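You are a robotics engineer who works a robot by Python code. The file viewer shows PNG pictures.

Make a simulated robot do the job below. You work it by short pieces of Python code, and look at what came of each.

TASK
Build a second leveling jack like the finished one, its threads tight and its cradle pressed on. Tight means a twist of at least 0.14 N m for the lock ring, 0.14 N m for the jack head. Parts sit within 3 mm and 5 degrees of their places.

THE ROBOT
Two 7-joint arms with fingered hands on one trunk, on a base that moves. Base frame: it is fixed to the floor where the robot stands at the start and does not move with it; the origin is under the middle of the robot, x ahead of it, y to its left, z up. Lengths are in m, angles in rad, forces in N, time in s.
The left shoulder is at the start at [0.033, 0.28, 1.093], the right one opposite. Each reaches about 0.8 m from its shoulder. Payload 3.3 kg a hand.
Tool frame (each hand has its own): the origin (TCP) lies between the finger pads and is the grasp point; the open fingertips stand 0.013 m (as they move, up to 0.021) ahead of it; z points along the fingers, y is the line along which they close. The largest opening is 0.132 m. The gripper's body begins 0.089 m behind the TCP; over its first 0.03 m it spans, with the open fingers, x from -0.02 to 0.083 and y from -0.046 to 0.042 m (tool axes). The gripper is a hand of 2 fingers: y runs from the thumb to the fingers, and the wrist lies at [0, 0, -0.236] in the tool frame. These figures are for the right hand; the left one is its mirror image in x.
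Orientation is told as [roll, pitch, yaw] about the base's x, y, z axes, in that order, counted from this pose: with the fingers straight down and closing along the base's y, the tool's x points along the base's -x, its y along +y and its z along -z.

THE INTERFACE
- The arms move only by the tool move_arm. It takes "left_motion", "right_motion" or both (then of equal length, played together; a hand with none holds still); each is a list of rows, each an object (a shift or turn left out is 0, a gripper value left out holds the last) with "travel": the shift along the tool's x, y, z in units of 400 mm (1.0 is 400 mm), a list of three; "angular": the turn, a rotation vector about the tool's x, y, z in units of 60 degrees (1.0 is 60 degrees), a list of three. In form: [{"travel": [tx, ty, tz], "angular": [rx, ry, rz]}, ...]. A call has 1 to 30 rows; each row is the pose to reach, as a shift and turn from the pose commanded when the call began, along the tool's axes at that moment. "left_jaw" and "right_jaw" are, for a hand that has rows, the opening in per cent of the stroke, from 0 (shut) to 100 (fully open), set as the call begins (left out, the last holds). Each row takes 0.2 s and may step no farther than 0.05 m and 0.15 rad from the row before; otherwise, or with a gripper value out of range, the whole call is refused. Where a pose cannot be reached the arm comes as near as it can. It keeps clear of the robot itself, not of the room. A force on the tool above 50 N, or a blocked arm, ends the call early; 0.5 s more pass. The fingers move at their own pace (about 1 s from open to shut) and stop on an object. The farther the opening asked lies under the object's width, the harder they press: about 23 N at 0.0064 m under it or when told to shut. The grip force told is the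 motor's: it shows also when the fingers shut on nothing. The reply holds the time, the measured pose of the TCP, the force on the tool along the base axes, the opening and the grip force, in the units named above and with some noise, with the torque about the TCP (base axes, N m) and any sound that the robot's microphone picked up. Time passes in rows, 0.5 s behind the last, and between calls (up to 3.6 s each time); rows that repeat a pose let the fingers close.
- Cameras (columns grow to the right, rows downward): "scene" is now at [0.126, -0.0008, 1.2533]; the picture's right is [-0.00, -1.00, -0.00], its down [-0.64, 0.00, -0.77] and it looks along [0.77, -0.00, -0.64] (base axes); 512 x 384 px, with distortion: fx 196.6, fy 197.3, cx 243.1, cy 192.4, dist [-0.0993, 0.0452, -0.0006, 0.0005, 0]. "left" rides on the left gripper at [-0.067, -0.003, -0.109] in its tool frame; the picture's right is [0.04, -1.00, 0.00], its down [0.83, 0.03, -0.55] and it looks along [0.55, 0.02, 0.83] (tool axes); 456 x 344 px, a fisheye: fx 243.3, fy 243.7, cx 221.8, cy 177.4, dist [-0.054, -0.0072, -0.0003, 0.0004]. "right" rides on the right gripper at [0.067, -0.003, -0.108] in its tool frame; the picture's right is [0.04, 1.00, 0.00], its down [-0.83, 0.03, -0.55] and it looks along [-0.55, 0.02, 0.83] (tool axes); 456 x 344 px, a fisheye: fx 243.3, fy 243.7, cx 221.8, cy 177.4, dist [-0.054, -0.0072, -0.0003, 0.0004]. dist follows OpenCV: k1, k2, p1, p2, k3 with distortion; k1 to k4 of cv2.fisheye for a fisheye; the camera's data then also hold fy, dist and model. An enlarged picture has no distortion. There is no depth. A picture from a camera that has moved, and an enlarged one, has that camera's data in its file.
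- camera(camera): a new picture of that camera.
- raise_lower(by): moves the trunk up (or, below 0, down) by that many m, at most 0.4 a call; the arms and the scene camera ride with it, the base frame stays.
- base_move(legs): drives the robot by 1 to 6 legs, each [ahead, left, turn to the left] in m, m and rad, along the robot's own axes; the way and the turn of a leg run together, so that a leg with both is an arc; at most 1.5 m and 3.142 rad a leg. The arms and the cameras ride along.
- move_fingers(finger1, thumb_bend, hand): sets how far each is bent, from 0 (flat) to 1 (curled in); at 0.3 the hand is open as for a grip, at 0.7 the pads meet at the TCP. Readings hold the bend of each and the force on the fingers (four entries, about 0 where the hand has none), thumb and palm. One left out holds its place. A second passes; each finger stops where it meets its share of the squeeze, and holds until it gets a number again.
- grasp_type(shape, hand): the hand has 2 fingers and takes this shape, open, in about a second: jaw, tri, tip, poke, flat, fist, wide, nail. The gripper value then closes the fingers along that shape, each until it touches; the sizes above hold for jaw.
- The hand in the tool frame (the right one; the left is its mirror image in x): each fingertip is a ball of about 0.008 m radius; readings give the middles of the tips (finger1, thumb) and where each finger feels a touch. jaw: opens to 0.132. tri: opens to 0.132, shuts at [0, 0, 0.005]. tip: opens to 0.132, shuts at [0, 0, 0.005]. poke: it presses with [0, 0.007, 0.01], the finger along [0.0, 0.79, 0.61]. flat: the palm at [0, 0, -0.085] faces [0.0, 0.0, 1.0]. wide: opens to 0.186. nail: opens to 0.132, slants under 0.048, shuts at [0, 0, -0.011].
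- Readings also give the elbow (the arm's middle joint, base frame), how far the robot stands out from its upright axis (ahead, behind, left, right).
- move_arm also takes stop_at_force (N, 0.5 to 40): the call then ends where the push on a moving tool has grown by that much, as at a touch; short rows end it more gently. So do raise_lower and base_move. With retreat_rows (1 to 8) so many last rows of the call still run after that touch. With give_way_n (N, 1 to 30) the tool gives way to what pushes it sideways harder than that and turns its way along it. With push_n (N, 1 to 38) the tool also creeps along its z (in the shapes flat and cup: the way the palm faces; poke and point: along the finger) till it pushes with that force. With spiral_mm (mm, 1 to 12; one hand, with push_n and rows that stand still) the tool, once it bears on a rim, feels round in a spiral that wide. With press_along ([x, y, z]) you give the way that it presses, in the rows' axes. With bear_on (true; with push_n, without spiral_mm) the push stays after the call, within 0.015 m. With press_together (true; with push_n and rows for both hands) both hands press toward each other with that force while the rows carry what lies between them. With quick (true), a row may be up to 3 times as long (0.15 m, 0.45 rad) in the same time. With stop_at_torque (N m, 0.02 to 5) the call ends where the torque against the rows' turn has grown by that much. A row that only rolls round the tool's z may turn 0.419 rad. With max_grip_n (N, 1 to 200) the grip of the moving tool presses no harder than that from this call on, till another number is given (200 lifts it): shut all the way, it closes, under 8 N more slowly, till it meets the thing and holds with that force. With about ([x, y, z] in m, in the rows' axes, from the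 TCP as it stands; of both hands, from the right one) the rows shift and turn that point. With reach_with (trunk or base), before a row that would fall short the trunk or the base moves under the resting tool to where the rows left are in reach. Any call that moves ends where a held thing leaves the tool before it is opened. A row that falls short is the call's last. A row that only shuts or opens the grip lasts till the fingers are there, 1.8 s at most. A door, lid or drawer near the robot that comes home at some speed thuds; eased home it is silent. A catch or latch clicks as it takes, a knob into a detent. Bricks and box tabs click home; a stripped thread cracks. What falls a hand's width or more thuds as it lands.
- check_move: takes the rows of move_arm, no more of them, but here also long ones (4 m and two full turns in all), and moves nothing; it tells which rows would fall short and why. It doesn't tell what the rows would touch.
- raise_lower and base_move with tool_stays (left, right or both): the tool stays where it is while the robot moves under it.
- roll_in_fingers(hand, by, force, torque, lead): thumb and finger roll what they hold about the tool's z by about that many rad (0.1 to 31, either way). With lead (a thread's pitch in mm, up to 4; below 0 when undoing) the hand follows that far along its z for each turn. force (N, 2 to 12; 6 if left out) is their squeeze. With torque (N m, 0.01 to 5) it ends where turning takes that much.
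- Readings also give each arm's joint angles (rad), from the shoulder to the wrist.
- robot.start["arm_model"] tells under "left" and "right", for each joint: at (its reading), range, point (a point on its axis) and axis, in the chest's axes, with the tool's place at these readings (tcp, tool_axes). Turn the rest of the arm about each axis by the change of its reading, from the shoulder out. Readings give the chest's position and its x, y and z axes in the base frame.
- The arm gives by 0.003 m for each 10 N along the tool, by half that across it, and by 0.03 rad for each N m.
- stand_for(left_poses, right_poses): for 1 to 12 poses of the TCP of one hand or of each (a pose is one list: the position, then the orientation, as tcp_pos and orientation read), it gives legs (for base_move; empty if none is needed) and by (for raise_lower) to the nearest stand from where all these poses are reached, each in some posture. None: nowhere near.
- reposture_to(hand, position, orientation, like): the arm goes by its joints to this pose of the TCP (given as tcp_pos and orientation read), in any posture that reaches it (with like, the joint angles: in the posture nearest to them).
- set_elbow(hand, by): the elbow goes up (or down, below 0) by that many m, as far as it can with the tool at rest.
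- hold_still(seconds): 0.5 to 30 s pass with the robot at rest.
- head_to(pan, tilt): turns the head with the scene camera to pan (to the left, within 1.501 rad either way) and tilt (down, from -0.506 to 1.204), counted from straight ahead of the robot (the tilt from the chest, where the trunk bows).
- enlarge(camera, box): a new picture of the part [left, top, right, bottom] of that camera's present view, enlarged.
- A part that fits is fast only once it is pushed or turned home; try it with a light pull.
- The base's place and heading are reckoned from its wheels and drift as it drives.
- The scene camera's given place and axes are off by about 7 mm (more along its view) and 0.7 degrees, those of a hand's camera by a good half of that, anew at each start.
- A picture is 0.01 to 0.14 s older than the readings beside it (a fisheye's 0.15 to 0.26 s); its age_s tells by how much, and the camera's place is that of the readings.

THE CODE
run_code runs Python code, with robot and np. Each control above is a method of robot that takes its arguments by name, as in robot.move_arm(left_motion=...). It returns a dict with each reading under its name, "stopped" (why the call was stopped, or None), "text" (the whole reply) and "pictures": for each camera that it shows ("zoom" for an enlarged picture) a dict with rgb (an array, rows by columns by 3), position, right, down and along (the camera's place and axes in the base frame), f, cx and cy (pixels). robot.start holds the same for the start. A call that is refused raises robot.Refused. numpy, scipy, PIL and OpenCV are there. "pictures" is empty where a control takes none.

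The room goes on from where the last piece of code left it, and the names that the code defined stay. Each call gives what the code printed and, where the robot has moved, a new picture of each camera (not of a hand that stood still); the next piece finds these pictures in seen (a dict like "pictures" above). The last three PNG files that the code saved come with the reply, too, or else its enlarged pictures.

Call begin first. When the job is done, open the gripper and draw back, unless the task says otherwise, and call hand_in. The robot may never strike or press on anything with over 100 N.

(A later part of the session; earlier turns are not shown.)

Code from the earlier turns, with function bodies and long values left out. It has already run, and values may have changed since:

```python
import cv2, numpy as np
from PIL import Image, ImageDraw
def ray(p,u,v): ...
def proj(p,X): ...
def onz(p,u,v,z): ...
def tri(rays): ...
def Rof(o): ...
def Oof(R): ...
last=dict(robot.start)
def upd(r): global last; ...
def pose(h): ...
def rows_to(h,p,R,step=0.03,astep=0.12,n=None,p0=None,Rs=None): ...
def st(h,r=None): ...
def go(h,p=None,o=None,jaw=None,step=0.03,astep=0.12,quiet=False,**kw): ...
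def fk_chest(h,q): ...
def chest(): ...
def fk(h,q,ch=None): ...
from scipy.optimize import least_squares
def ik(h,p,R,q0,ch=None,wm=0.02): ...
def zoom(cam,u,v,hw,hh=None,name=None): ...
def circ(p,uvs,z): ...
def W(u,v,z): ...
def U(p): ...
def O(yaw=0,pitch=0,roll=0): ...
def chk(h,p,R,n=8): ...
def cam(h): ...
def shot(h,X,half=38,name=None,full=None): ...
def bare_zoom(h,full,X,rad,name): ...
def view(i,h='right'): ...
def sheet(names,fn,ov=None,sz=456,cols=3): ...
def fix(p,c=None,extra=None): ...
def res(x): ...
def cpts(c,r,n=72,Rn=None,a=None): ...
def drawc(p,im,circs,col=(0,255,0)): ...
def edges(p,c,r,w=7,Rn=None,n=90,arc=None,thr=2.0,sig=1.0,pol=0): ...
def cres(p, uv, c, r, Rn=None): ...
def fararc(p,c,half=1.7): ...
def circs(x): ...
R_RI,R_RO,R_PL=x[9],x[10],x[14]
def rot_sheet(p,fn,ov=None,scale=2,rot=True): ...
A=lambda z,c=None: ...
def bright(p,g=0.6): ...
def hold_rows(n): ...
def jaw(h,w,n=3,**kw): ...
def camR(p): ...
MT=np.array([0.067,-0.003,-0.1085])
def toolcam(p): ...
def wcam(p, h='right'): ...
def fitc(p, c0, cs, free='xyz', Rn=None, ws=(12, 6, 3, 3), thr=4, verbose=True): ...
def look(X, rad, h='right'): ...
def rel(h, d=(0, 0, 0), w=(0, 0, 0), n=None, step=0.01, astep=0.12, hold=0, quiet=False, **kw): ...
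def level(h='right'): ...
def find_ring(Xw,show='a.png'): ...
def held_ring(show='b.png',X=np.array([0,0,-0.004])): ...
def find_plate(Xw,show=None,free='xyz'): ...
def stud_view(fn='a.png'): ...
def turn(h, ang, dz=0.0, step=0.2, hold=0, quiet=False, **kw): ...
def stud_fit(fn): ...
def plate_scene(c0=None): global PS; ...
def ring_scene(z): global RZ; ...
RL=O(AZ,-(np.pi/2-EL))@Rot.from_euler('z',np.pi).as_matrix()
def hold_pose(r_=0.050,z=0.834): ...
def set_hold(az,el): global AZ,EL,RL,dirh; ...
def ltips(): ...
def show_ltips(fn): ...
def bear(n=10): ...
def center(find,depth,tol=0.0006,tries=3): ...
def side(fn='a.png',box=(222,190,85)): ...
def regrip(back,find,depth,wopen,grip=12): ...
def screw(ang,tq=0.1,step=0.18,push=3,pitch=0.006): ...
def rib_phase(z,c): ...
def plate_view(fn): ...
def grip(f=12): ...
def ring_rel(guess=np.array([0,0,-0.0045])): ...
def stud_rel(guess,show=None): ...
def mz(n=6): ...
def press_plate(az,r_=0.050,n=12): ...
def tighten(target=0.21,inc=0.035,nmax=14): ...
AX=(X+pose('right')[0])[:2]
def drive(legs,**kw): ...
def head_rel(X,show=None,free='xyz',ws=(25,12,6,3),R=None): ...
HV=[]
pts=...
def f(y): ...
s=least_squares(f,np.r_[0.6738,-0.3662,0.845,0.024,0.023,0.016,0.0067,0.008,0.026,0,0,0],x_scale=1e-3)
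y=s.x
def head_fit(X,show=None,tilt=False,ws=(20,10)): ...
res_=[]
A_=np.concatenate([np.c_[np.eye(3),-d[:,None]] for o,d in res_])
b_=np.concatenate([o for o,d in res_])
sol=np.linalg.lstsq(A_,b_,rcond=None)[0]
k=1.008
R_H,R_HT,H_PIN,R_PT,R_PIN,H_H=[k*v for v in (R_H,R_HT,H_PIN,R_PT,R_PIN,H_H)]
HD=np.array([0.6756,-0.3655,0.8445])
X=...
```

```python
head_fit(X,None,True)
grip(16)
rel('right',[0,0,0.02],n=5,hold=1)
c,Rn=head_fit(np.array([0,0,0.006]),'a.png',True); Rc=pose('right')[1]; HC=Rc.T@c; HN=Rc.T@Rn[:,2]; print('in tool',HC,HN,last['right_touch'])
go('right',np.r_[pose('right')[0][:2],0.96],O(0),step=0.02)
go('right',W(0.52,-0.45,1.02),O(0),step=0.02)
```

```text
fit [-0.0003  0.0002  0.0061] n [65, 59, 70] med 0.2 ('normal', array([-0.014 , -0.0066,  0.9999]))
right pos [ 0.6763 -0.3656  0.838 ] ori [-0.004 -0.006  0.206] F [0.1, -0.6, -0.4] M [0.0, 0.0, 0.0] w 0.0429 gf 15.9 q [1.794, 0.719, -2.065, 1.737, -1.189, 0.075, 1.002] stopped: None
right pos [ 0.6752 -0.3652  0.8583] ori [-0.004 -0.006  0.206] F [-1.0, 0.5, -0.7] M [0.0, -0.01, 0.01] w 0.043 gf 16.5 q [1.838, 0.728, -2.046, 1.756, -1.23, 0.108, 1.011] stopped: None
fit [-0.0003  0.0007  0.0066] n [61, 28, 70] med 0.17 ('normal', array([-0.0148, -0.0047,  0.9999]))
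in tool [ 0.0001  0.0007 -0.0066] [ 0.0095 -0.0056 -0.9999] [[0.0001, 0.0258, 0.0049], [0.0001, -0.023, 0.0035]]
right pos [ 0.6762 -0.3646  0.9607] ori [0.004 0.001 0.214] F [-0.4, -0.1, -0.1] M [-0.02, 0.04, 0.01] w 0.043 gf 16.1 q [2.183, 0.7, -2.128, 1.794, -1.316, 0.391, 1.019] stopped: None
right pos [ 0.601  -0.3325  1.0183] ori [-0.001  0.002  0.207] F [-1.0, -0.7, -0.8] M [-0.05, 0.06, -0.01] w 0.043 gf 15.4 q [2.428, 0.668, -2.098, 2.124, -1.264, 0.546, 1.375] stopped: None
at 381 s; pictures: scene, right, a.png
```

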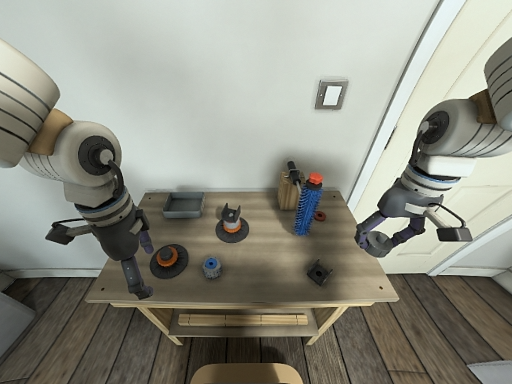

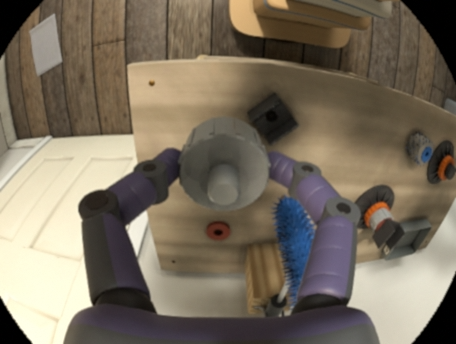

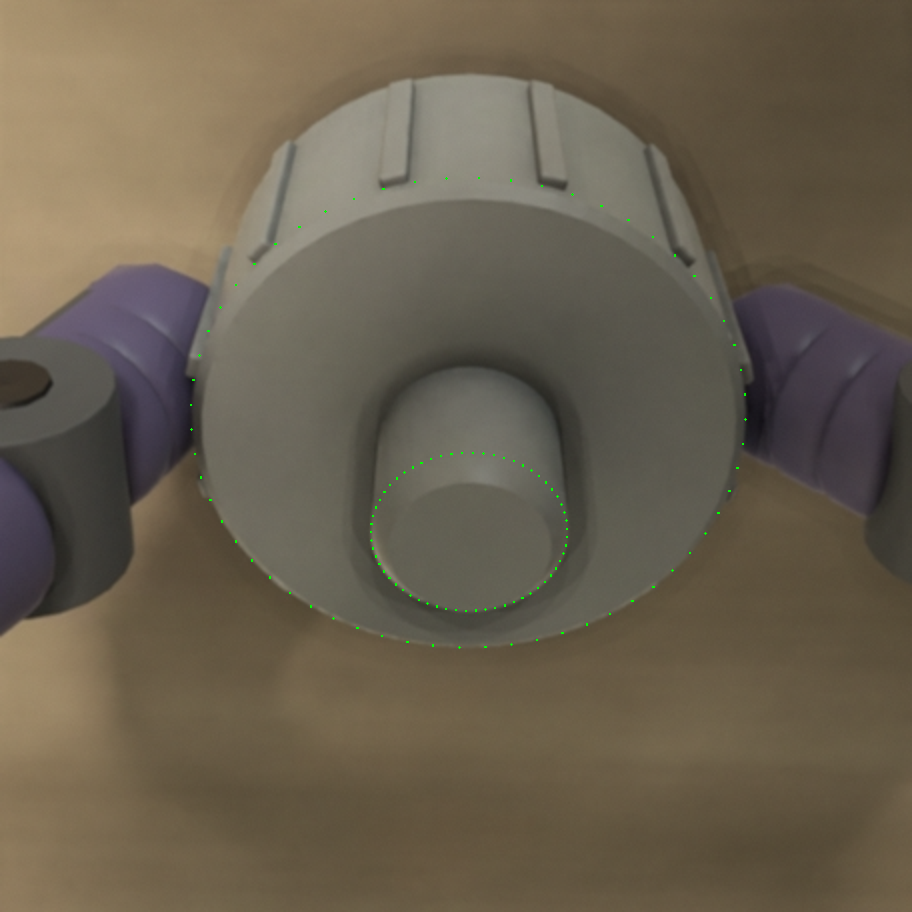

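```python
drive([[0,0.44,0]])
print(U(pose('right')[0]))
go('right',np.r_[AX,0.95]+W(0.035,0,0),O(0),step=0.02)
upd(robot.hold_still(seconds=0.5))
pc=pose('right')[0]; X=np.r_[AX,0.848]-pc
z=look(X,0.05); rot_sheet(bright(z),'a.png',[(X,R_RO),(X+[0,0,0.018],0.016)],rot=False,scale=2)
```

```text
drive None [0.1255, 0.2991, 0.214] table [0.1848 0.2666]
[ 0.5169 -0.009   1.0168]
right pos [0.6154 0.1854 0.949 ] ori [-0.002  0.     0.212] F [0.0, -0.1, -0.4] M [0.01, -0.02, 0.02] w 0.043 gf 15.8 q [2.093, 0.284, -2.182, 1.464, -1.162, 0.513, 1.145] stopped: None
at 387 s; pictures: scene, right, left, a.png
```

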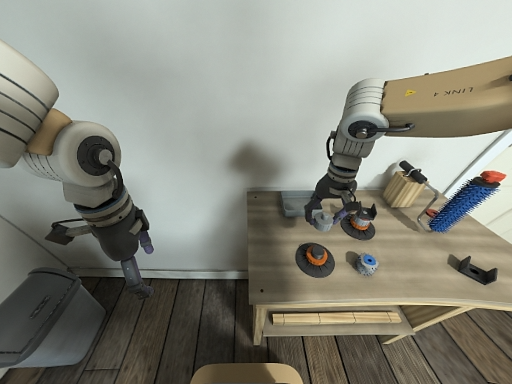

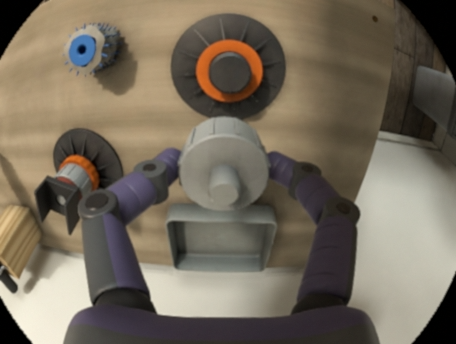

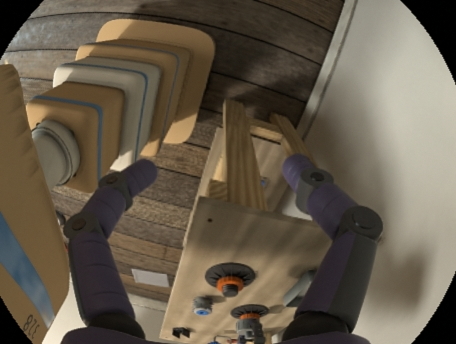

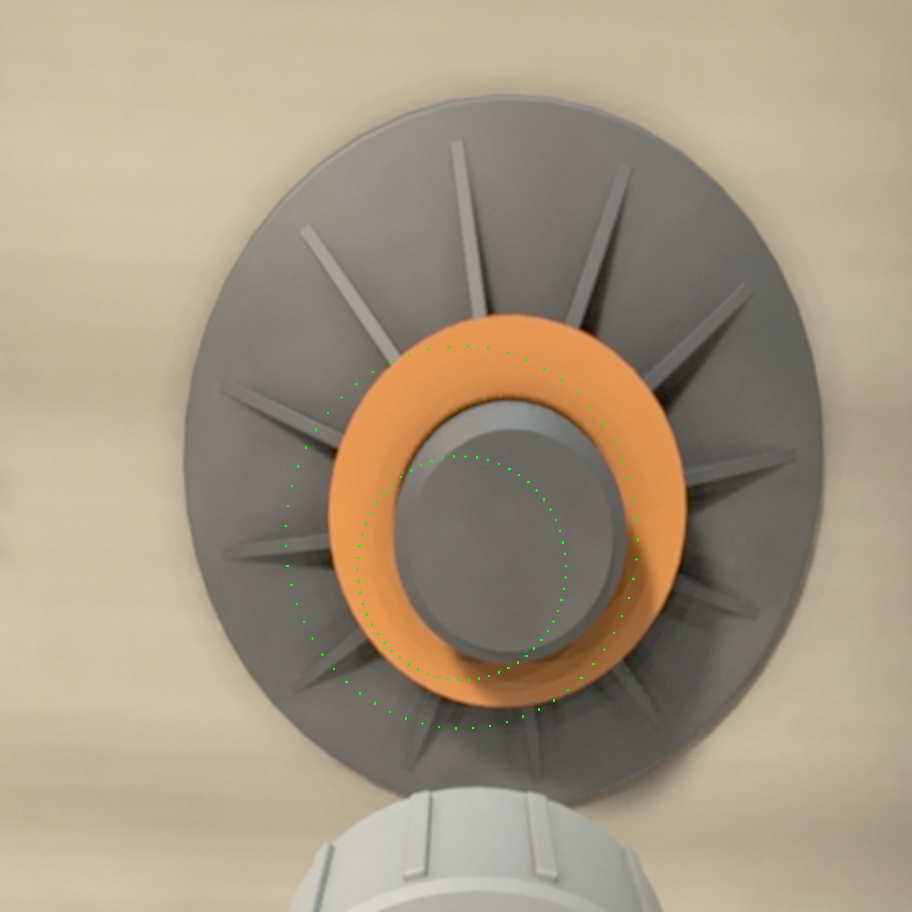

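```python
def pos2(h='right'):
    pc,Rc=pose(h); p=cam(h); return (pc+p['position']-Rc@MT)/2
def ring_top(X,show=None,free='xy',near=False,ws=(30,15,8,4,3)):
    z=look(X,0.036); a,b=fararc(z,X,1.5)
    c=fitc(z,X,[(0,R_RO,(a+np.pi,b+np.pi) if near else False,-1)],ws=ws,free=free,verbose=False,thr=3)
    if show: rot_sheet(bright(z),show,[(c,R_RO),(c+[0,0,0.018],0.0158)],rot=False,scale=1)
    return c
X=onz(z,508/2,510/2,X[2]); est=[]
X=ring_top(X,'a.png','xyz'); print(X+pos2()); est.append(X+pos2()); AX=est[0][:2]
for yaw in [1.9,3.8]:
    d=W(np.cos(yaw),np.sin(yaw),0)
    go('right',np.r_[AX,0.935]+d*0.045,O(yaw),quiet=True); upd(robot.hold_still(seconds=0.5))
    X=ring_top(np.r_[AX,0.848]-pose('right')[0],'b.png','xyz',ws=(12,6,4,3)); est.append(X+pos2()); print(est[-1])
AX=np.mean(est,0)[:2]; print(AX)
go('right',np.r_[AX,0.905],O(3.8),step=0.01)
go('left',hold_pose(0.15,0.93),RL); go('left',hold_pose(0.125,0.858),RL,step=0.015,stop_at_force=4)
side('c.png',(222,215,70));
```

```text
[0.5748 0.1818 0.8487]
[0.5753 0.182  0.8487]
[0.5756 0.1827 0.8483]
[0.5752 0.1822]
right pos [0.5755 0.1833 0.9062] ori [ 0.005  0.002 -2.272] F [-0.3, 0.4, -0.5] M [-0.04, -0.01, -0.02] w 0.043 gf 16.1 q [2.065, 0.337, -2.217, 1.719, -1.033, 0.356, -2.457] stopped: None
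left pos [0.4585 0.2818 0.9316] ori [0.001 0.8   2.444] F [-0.3, 0.3, -0.7] M [-0.08, 0.01, 0.0] w 0.0697 gf 0.0 q [1.822, -0.079, -1.861, 2.149, -0.918, -0.74, 1.178] stopped: None
left pos [0.4751 0.2635 0.8616] ori [-0.001  0.8    2.442] F [-0.6, -0.7, 0.2] M [-0.01, -0.01, 0.01] w 0.0697 gf 0.0 q [1.618, -0.112, -2.023, 1.937, -0.639, -0.822, 0.85] stopped: None
at 403 s; pictures: scene, right, left, a.png, b.png, c.png
```

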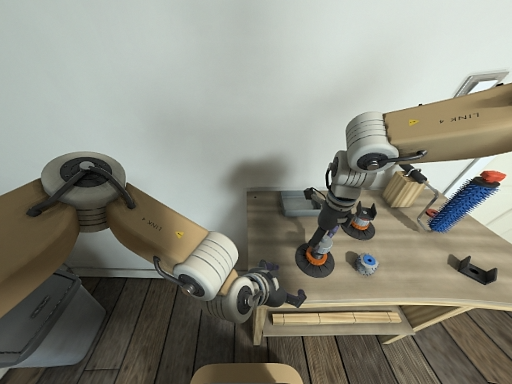

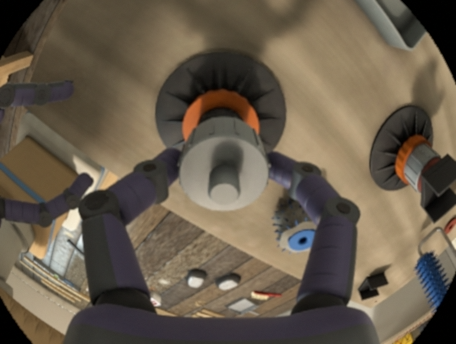

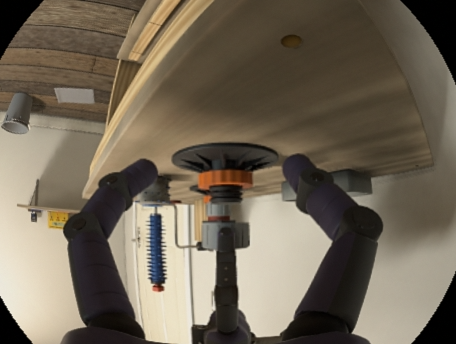

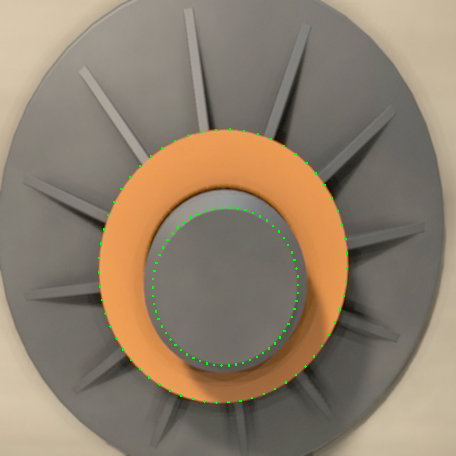

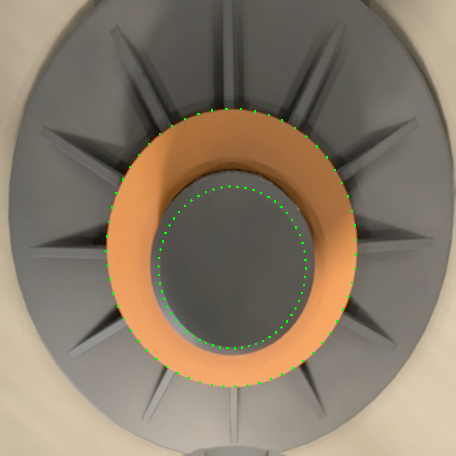

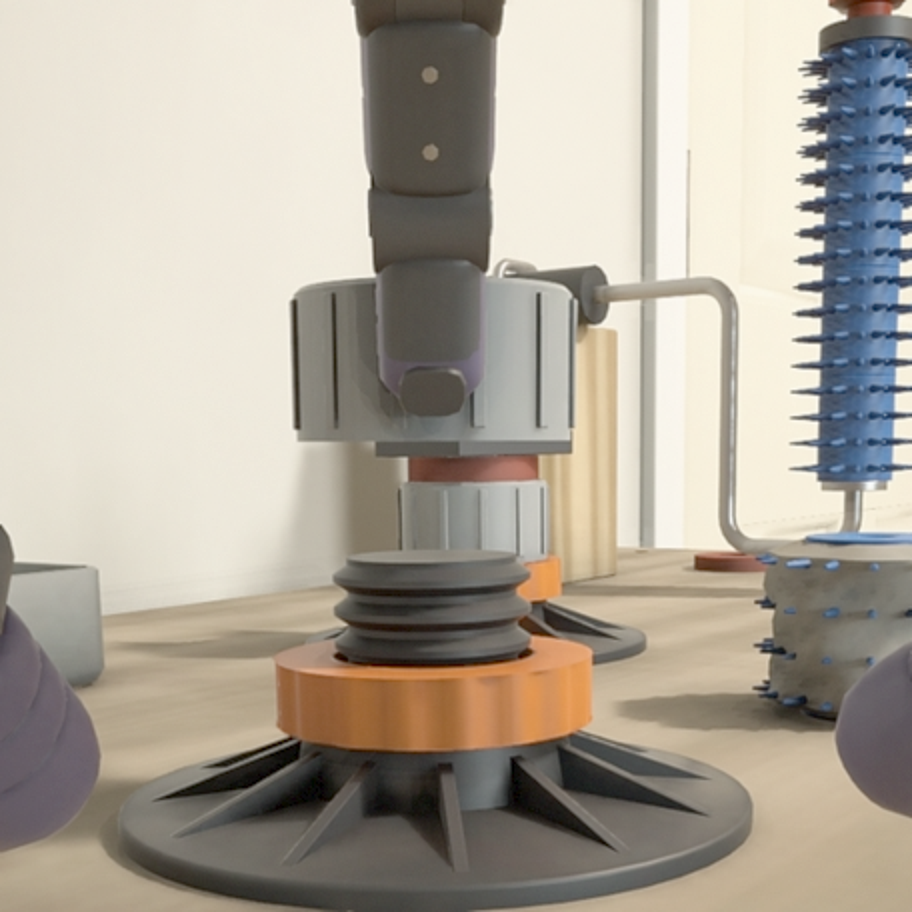

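```python
rel('right',[0,0,0.888-pos2()[2]],level(),step=0.005,hold=1,stop_at_force=3)
def align_head():
    pc,Rc=pose('right'); X=np.r_[AX,0.8485]-pos2()
    c=ring_top(X,'b.png','xy',near=True,ws=(10,6,3)); ch,Rn=head_fit(np.array([0,0,0.0066]),None,True)
    e=c-ch; print('ring in tool',Rc.T@c,'head in tool',Rc.T@ch,'err tool',(Rc.T@e)[:2]); return e
e=align_head(); zl=side('a.png',(226,200,40))
```

```text
right pos [0.5756 0.1826 0.8873] ori [-0.004 -0.002 -2.273] F [0.8, -0.3, -0.2] M [0.01, -0.02, 0.01] w 0.043 gf 16.1 q [2.019, 0.326, -2.227, 1.696, -1.014, 0.333, -2.463] stopped: None
fit [ 0.0003 -0.001   0.0058] n [61, 59, 10] med 0.2 ('normal', array([0.0098, 0.0096, 0.9999]))
ring in tool [-0.0002  0.0012  0.0395] head in tool [-0.0006  0.0009 -0.0058] err tool [0.0004 0.0003]
at 405 s; pictures: scene, right, b.png, a.png
```

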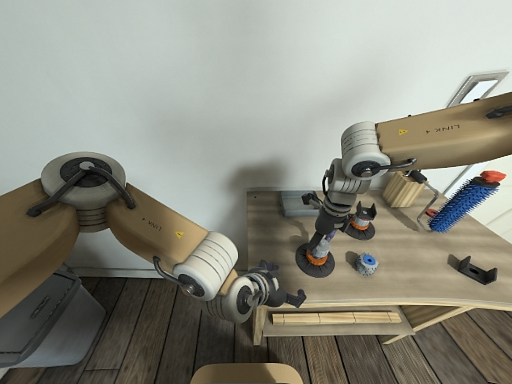

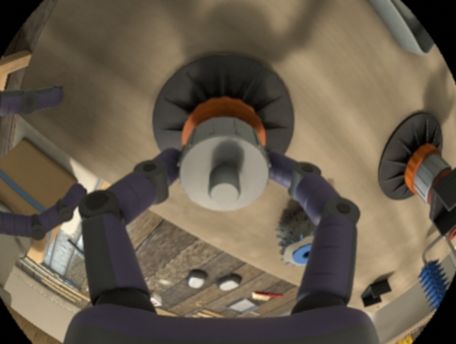

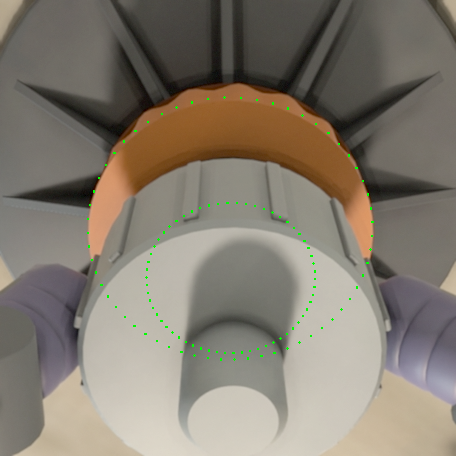

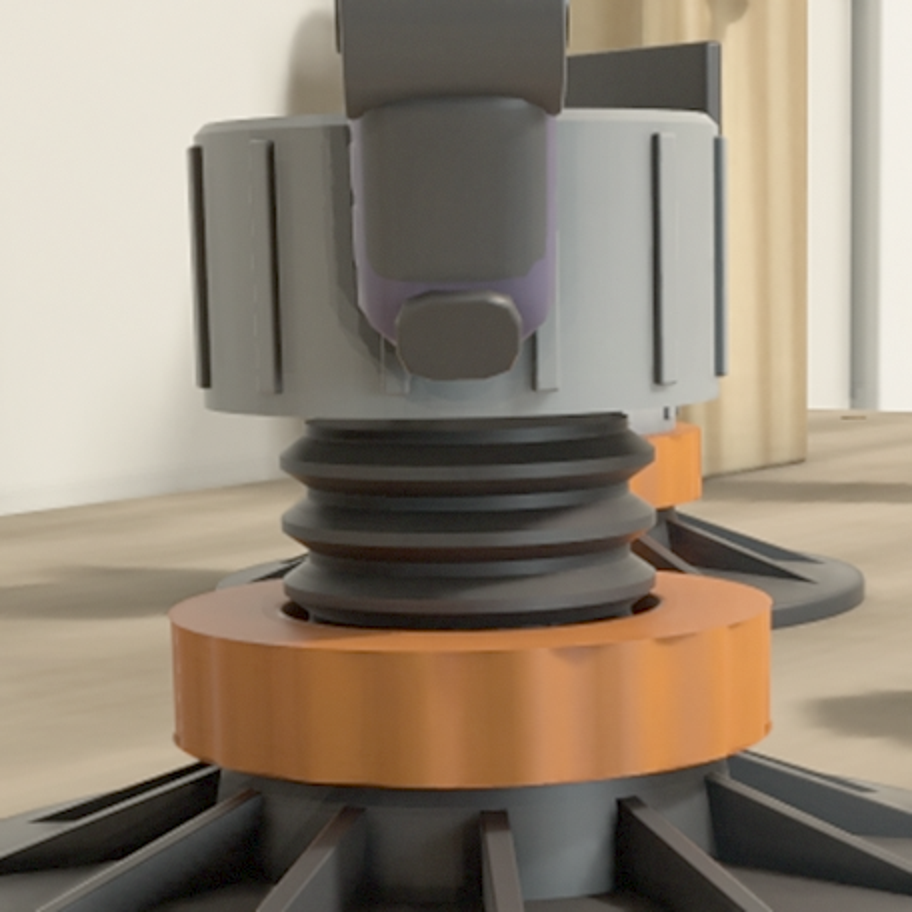

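```python
r=rel('right',[e[0],e[1],-0.008],n=8,stop_at_force=2.5)
z0=pos2()[2]; print(z0)
sides=[]
def sideim(box=(226,200,40)):
    zl=zoom('left',box[0],box[1],box[2],box[2]); return {'rgb':np.array(Image.fromarray(bright(zl)['rgb']).rotate(180))}
sides.append(sideim())
for k in range(5):
    r=turn('right',1.0,dz=0.0005,step=0.15,push_n=4,stop_at_torque=0.1); sides.append(sideim()); print('   z',pos2()[2])
    if r['stopped']: break
sheet(sides,'a.png')
c,Rn=head_fit(np.array([0,0,0.0066]),'b.png',True)
```

```text
right pos [0.5756 0.1834 0.886 ] ori [-0.004 -0.002 -2.273] F [0.1, -0.8, -1.3] M [0.0, -0.01, -0.01] w 0.043 gf 15.8 q [2.016, 0.325, -2.227, 1.696, -1.012, 0.328, -2.463] stopped: stopped in row 4 (right hand): the force on the tool changed by as much as was asked; the commanded pose now lies on the row's line, as far along as the tool got
0.8864115424818505
right pos [0.5762 0.1836 0.8832] ori [-0.004  0.     3.007] F [1.2, -0.2, 3.7] M [-0.03, -0.01, 0.03] w 0.0431 gf 16.4 q [1.922, 0.375, -2.066, 1.667, -1.168, 0.26, -1.52] stopped: None
   z 0.8842444340154213
right pos [0.5749 0.1839 0.8838] ori [ 0.    -0.004  2.008] F [-0.1, -0.5, 3.5] M [0.0, 0.01, 0.05] w 0.0437 gf 15.9 q [1.829, 0.407, -1.915, 1.637, -1.302, 0.192, -0.569] stopped: None
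   z 0.8838344336420884
right pos [0.5759 0.1841 0.8829] ori [0.004 0.001 1.009] F [-1.1, -0.3, 2.8] M [0.0, 0.04, 0.04] w 0.0433 gf 15.8 q [1.744, 0.421, -1.775, 1.606, -1.419, 0.126, 0.387] stopped: None
   z 0.8831729611107855
right pos [0.5745 0.1841 0.8814] ori [0.002 0.003 0.003] F [-0.2, -0.7, 5.0] M [0.02, 0.02, 0.03] w 0.0433 gf 15.9 q [1.691, 0.428, -1.691, 1.588, -1.485, 0.082, 1.372] stopped: None
   z 0.8820028527595425
right pos [0.5749 0.1838 0.882 ] ori [-0.005  0.004 -0.992] F [-1.6, 0.8, 4.2] M [0.02, -0.02, 0.01] w 0.0433 gf 15.9 q [1.689, 0.422, -1.695, 1.581, -1.484, 0.082, 2.365] stopped: None
   z 0.8812596125661663
fit [0.0009 0.0004 0.0069] n [63, 29, 35] med 0.24 ('normal', array([ 0.0007, -0.003 ,  1.    ]))
at 415 s; pictures: scene, right, a.png, b.png
```

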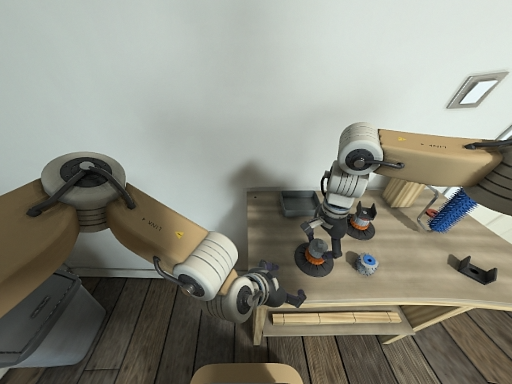

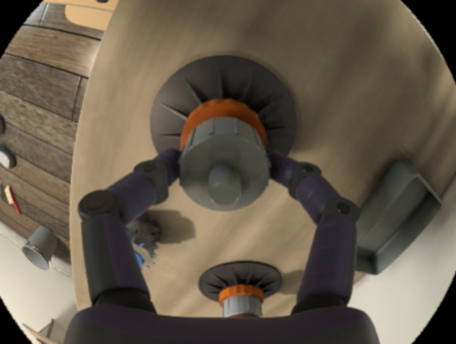

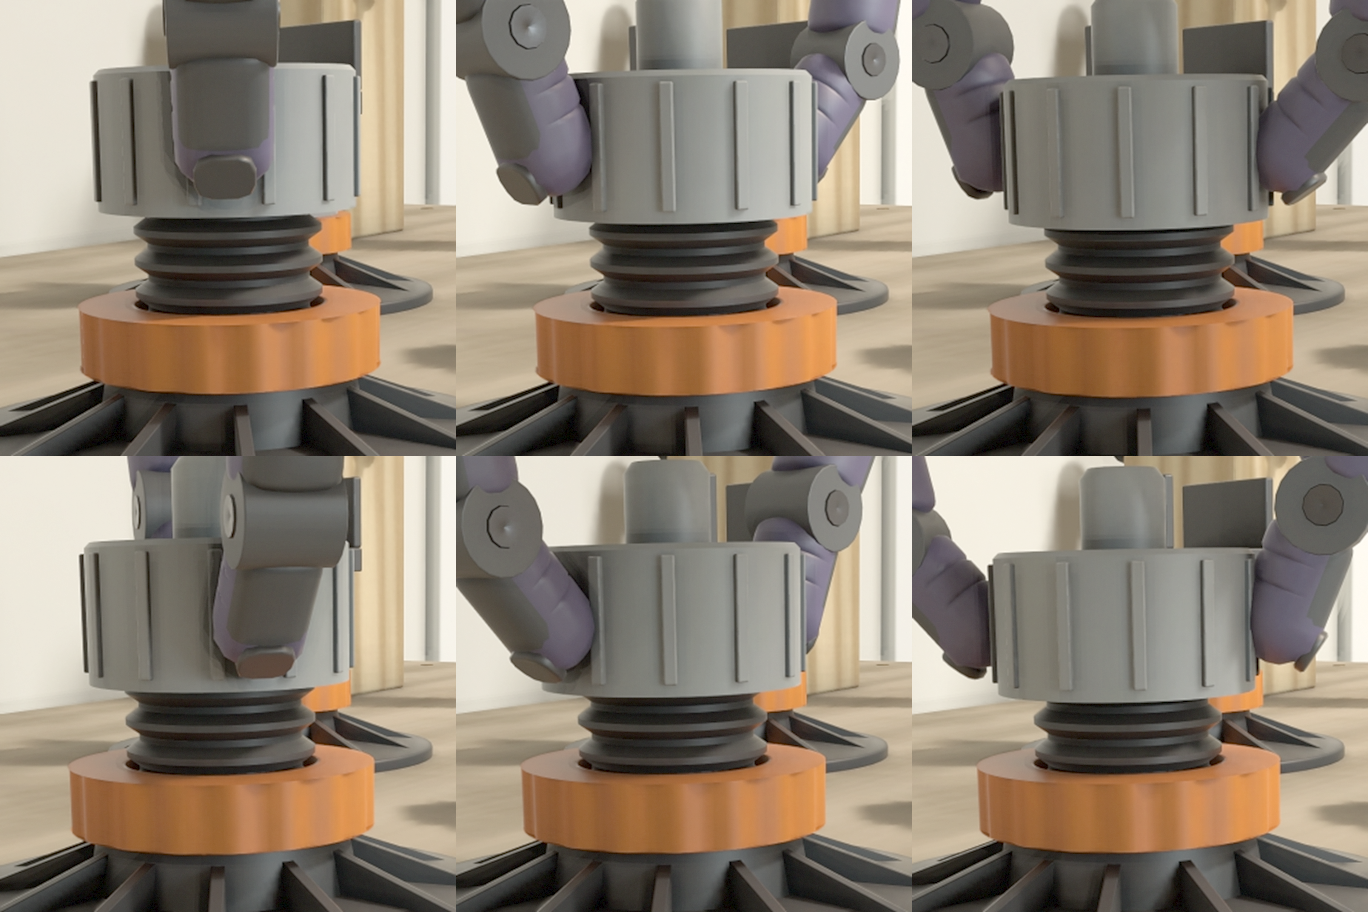

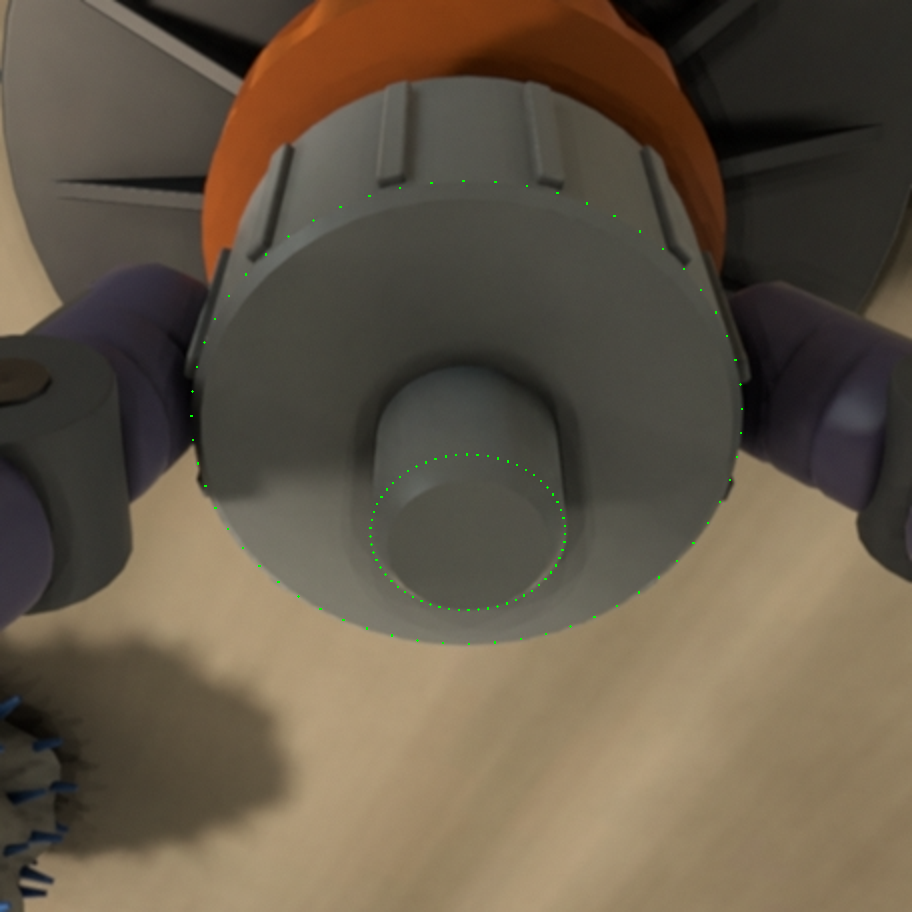

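```python
def head_rel():
    c=head_fit(np.array([0,0,0.0065]),'b.png'); return c
sides=[]
for k in range(2):
    if not regrip(5.0,head_rel,-0.0065,0.058): break
    r=screw(5.0,step=0.2,push=5); sides.append(sideim()); print('   z',pos2()[2])
    if r['stopped']: break
sheet(sides,'a.png')
X=head_rel(); AX=(X+pos2())[:2]; print(AX,(X+pos2())[2]); ph=plate_view('c.png')
```

```text
centred [0.4 0.3 6.3] level [ 0.004 -0.003  0.   ] tcp z 0.8783
right pos [0.5742 0.1828 0.8782] ori [ 0.    -0.005 -2.275] F [-1.3, 0.2, 0.1] M [-0.04, 0.0, 0.0] w 0.0435 gf 11.8 q [2.012, 0.314, -2.258, 1.698, -0.981, 0.321, -2.447] stopped: None
right pos [0.5753 0.1804 0.8726] ori [-0.002  0.001 -0.989] F [-1.1, -1.6, 4.4] M [-0.03, -0.01, 0.01] w 0.0438 gf 12.1 q [1.662, 0.433, -1.681, 1.587, -1.485, 0.052, 2.36] stopped: None
  left F [0.1, 0.4, -0.4] [0.1, 0.0, 0.0, 0.0, 0.0, 0.0]
   z 0.8725136356339906
  centred [-0.1  0.3  6.3] level [-0.005  0.     0.   ] tcp z 0.8723
right pos [0.5713 0.183  0.8722] ori [-0.003  0.004 -2.278] F [-0.8, 0.1, 0.3] M [-0.01, 0.04, 0.02] w 0.0437 gf 12.3 q [1.997, 0.328, -2.234, 1.717, -0.993, 0.291, -2.44] stopped: None
right pos [0.5712 0.1834 0.8675] ori [-0.008  0.001 -0.994] F [-1.5, -1.6, 4.5] M [0.0, -0.02, 0.02] w 0.0445 gf 12.6 q [1.655, 0.426, -1.681, 1.592, -1.487, 0.049, 2.377] stopped: None
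  left F [-0.4, 0.3, 0.4] [0.0, 0.1, 0.1, 0.0, 0.0, 0.0]
   z 0.867806263254454
[0.5693 0.1857] 0.879067236403511
rib phase 5.1 hold azimuth 140.0
at 444 s; pictures: scene, right, a.png, b.png, c.png
```

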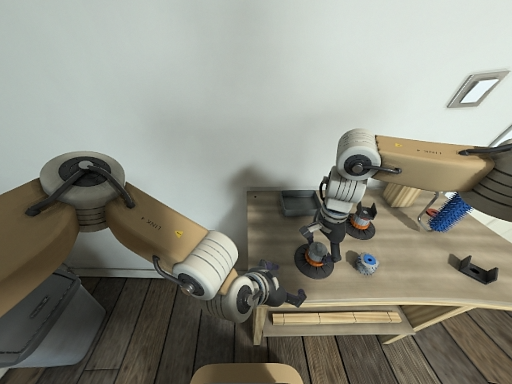

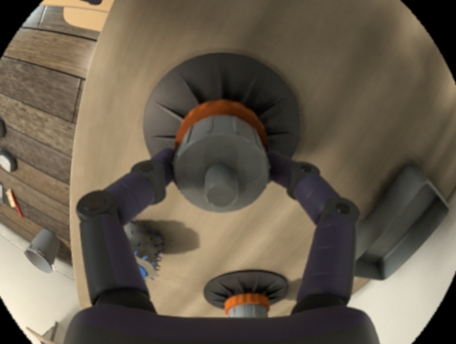

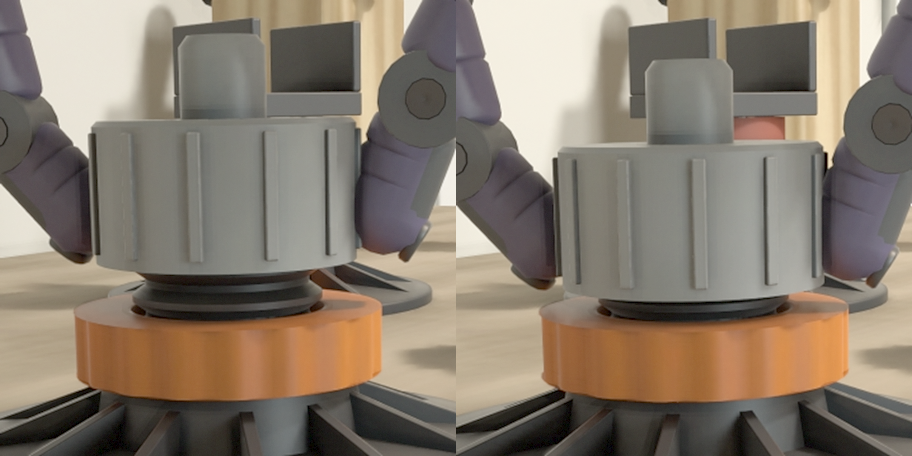

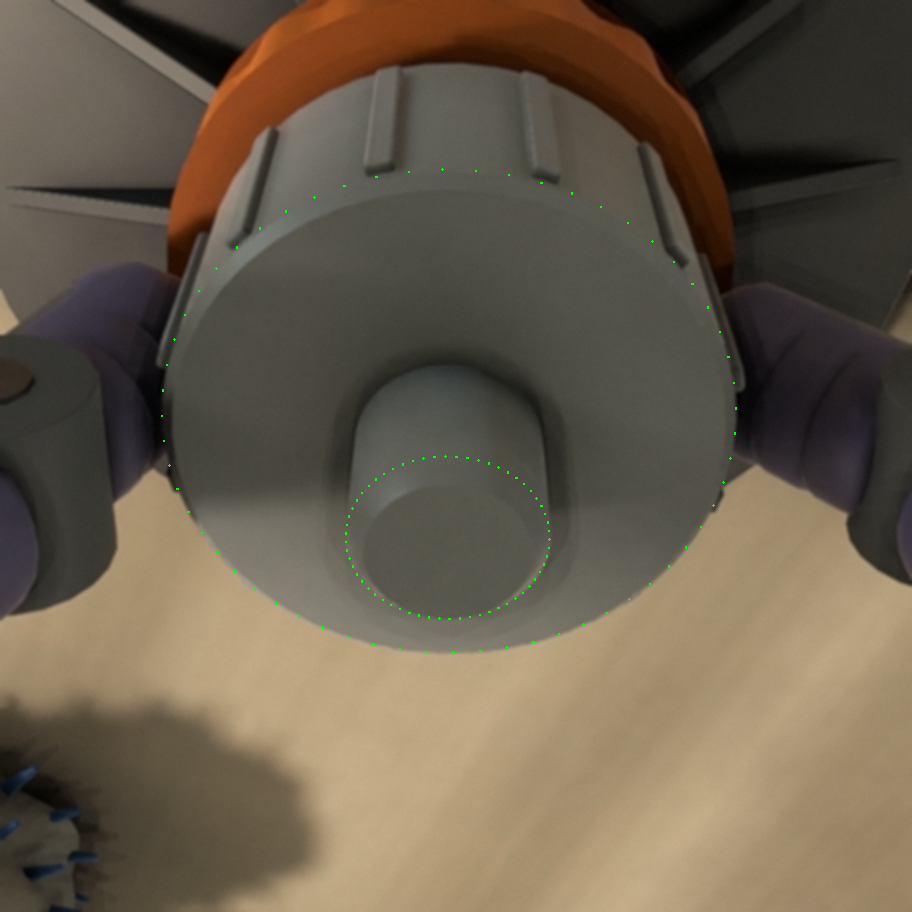

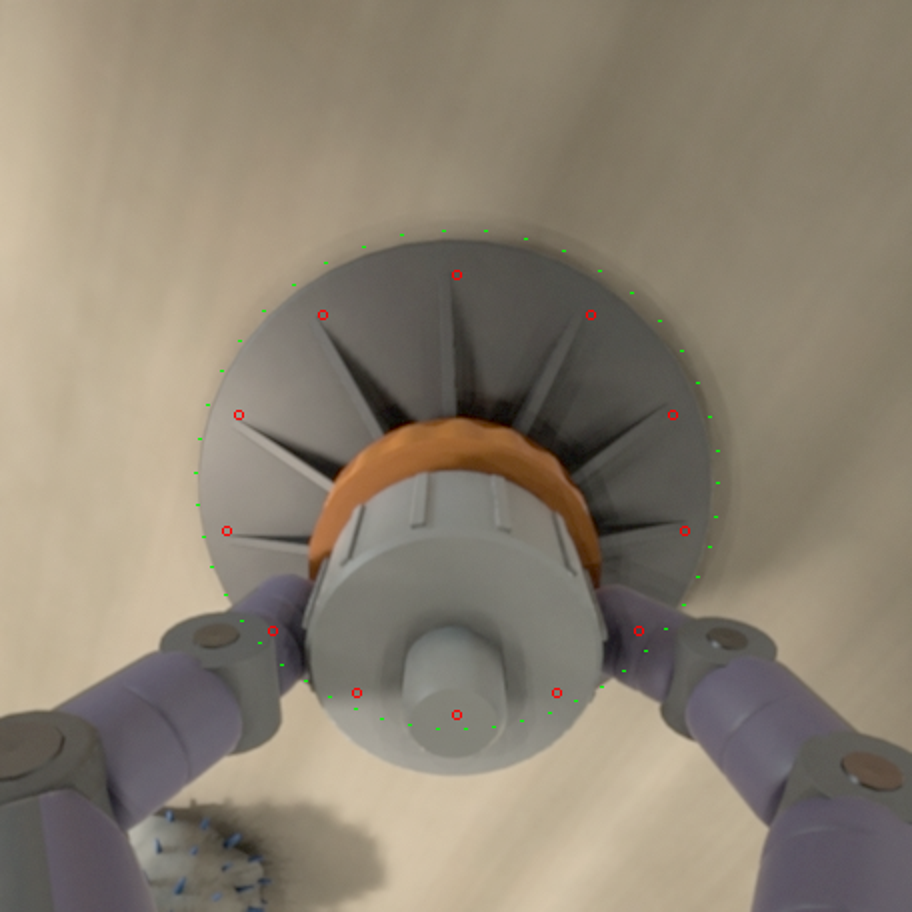

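```python
upd(robot.move_arm(right_motion=hold_rows(3),right_jaw=0.058/0.132*100))
rel('right',[0,0,0.006],n=2,quiet=True)
turn('right',-5.0,step=0.3,stop_at_torque=0.25)
X=center(head_rel,-0.005); AX=(X+pos2())[:2]; print(AX,(X+pos2())[2]); ph=plate_view('c.png')
m0=mz(6)
grip(18)
jaw('left',0.0,5,max_grip_n=10)
go('left',hold_pose(0.085,0.852),RL,step=0.01,stop_at_force=3)
press_plate(140,0.051)
mz(3); side('a.png');
```

```text
right pos [0.5712 0.184  0.8717] ori [-0.002 -0.004 -2.274] F [-0.6, 0.6, -0.4] M [-0.01, 0.04, 0.0] w 0.0584 gf 0.1 q [2.007, 0.335, -2.199, 1.712, -1.038, 0.311, -2.454] stopped: None
  centred [-0.5  0.1  5. ] level [ 0.002 -0.004  0.   ] tcp z 0.87
[0.5687 0.1822] 0.8761923761768107
rib phase 6.7 hold azimuth 140.0
  Mz -0.005 (sd 0.031) Mxy [ 0. -0.] FR [ 0.1 -0.1 -0.1] FL [ 0.1 -0.2 -0.2] yaw -2.276
right pos [0.5701 0.1825 0.8703] ori [-0.002 -0.004 -2.276] F [0.5, 0.0, -0.2] M [0.02, 0.01, -0.03] w 0.0439 gf 17.7 q [2.007, 0.342, -2.197, 1.73, -1.037, 0.3, -2.442] stopped: None
left w 0.0 gf 10.4 tips [[-0.0001, 0.0067, 0.0048], [0.0001, -0.0041, 0.0047]] ff [0.0, 0.0, 0.1, 0.0, 0.0, 0.1] F [0.4, -0.1, 0.4] None
left pos [0.501  0.2393 0.8569] ori [-0.001  0.8    2.442] F [0.4, 0.0, 0.4] M [0.03, -0.01, 0.0] w 0.0 gf 10.2 q [1.62, -0.168, -1.976, 1.794, -0.649, -0.73, 0.812] stopped: None
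left pos [0.5274 0.2175 0.8423] ori [-0.001  0.8    2.442] F [-1.2, -1.0, 0.1] M [0.0, 0.03, 0.01] w 0.0 gf 9.6 q [1.583, -0.239, -2.011, 1.6, -0.564, -0.641, 0.719] stopped: stopped in row 8 (left hand): the force on the tool changed by as much as was asked; the commanded pose now lies on the row's line, as far along as the tool got
left pos [0.5285 0.2175 0.8417] ori [-0.001  0.807  2.445] F [-1.4, 1.6, 12.2] M [-0.02, -0.06, 0.0] w 0.0 gf 10.5 q [1.578, -0.237, -2.016, 1.597, -0.55, -0.646, 0.71] stopped: None
[0.0, 0.1, 0.0, 0.0, 0.1, 0.0] None
tips r [0.0513 0.0507] z [0.8378 0.8391]
  Mz -0.017 (sd 0.029) Mxy [-0.04 -0.02] FR [ 0.7 -1.2 -0. ] FL [-0.8  1.6 11.5] yaw -2.276
at 470 s; pictures: scene, right, left, b.png, c.png, a.png
```

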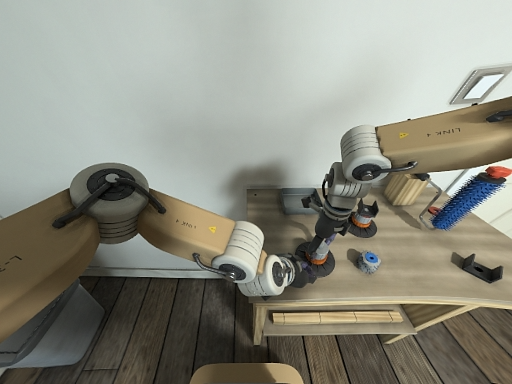

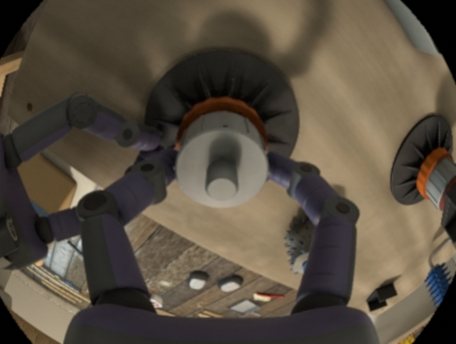

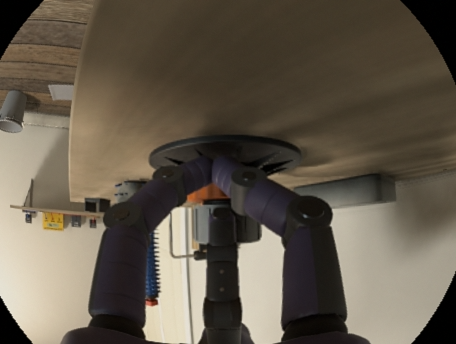

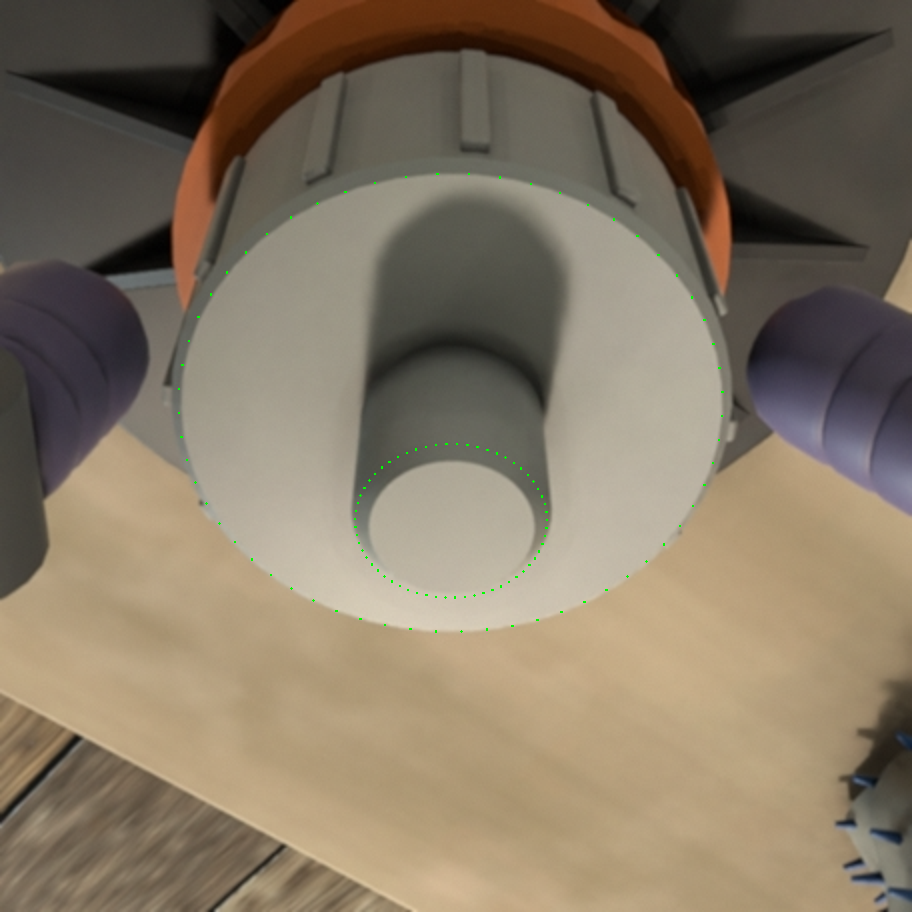

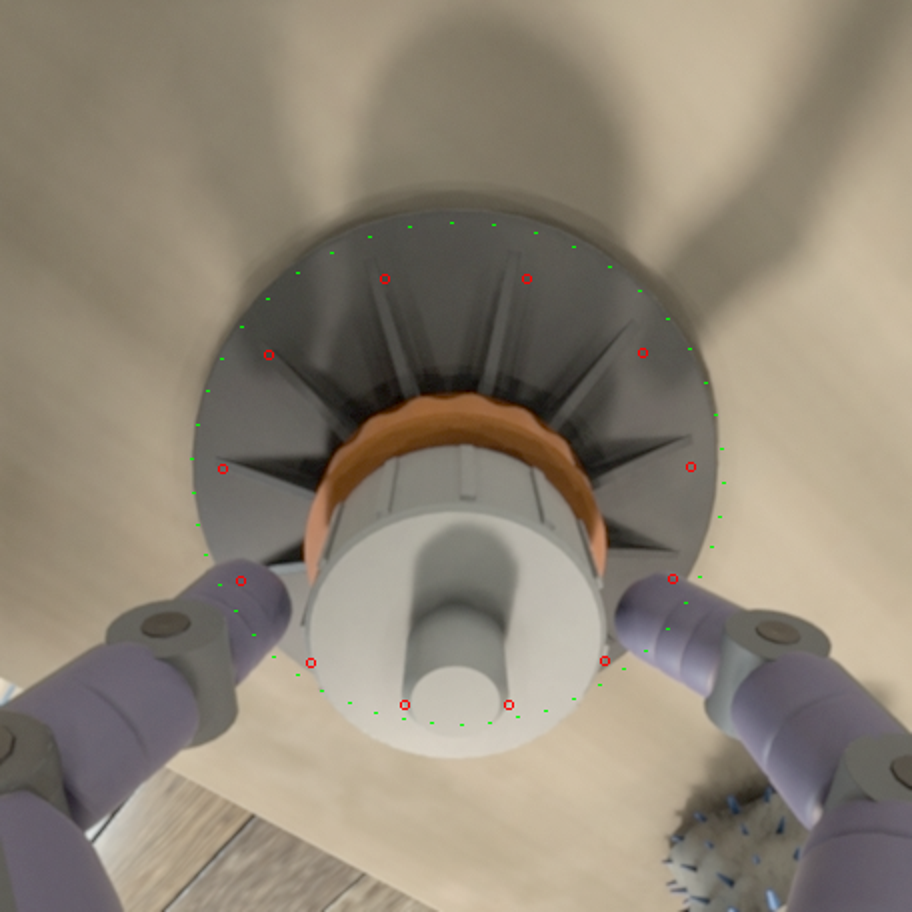

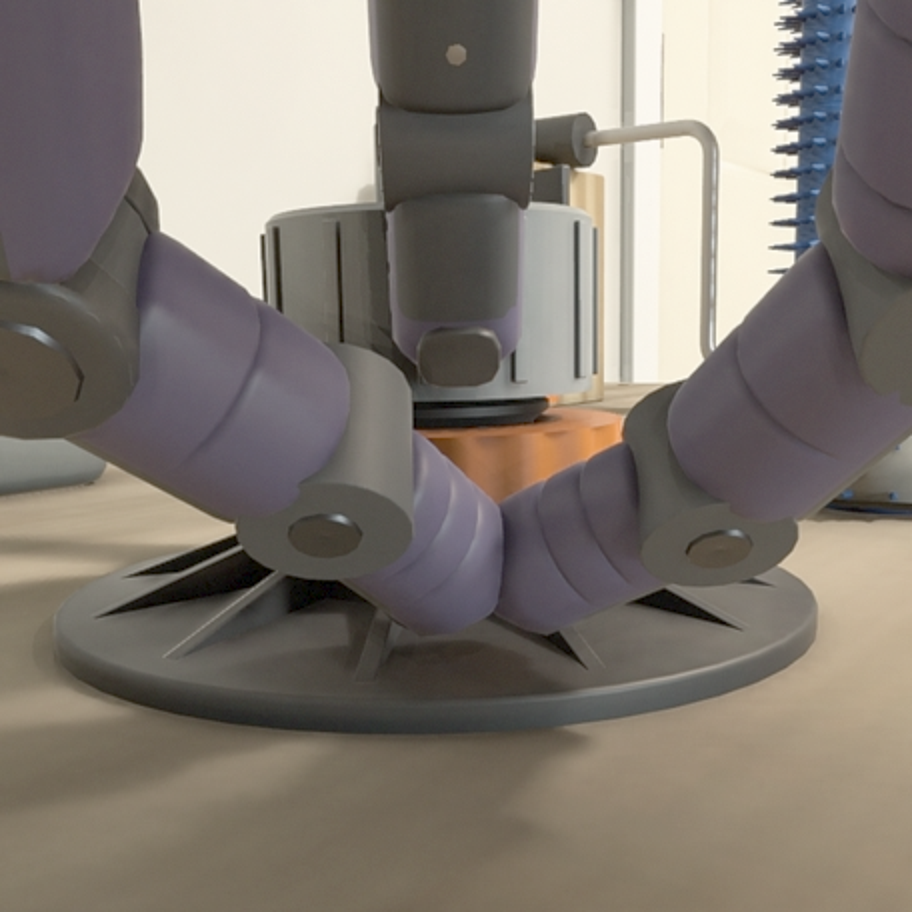

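```python
upd(robot.move_arm(right_motion=hold_rows(3),right_jaw=0.058/0.132*100))
def axis_rel(ztop):
    global AX
    p2=pos2(); c=ring_top(np.r_[AX,0.8485]-p2,'b.png','xy',near=True,ws=(25,12,6,3)); AX=(c+p2)[:2]
    return np.r_[c[:2],ztop-p2[2]]
print(axis_rel(0.879))
X=center(lambda:axis_rel(0.879),-0.004); print(AX)
grip(18); mz(3); side('a.png');
```

```text
[-0.0022 -0.0015  0.0081]
  centred [-0.4  0.2  4.3] level [ 0.002 -0.004  0.   ] tcp z 0.8741
[0.5656 0.1811]
right pos [0.5658 0.1809 0.8736] ori [-0.002 -0.004 -2.276] F [-0.3, 0.4, -0.2] M [0.0, 0.0, 0.03] w 0.0418 gf 17.9 q [2.016, 0.351, -2.196, 1.742, -1.042, 0.304, -2.44] stopped: None
  Mz 0.017 (sd 0.009) Mxy [0.03 0.01] FR [-0.5 -0.8 -0.1] FL [-0.4  1.3 10.9] yaw -2.276
at 477 s; pictures: scene, right, b.png, a.png
```

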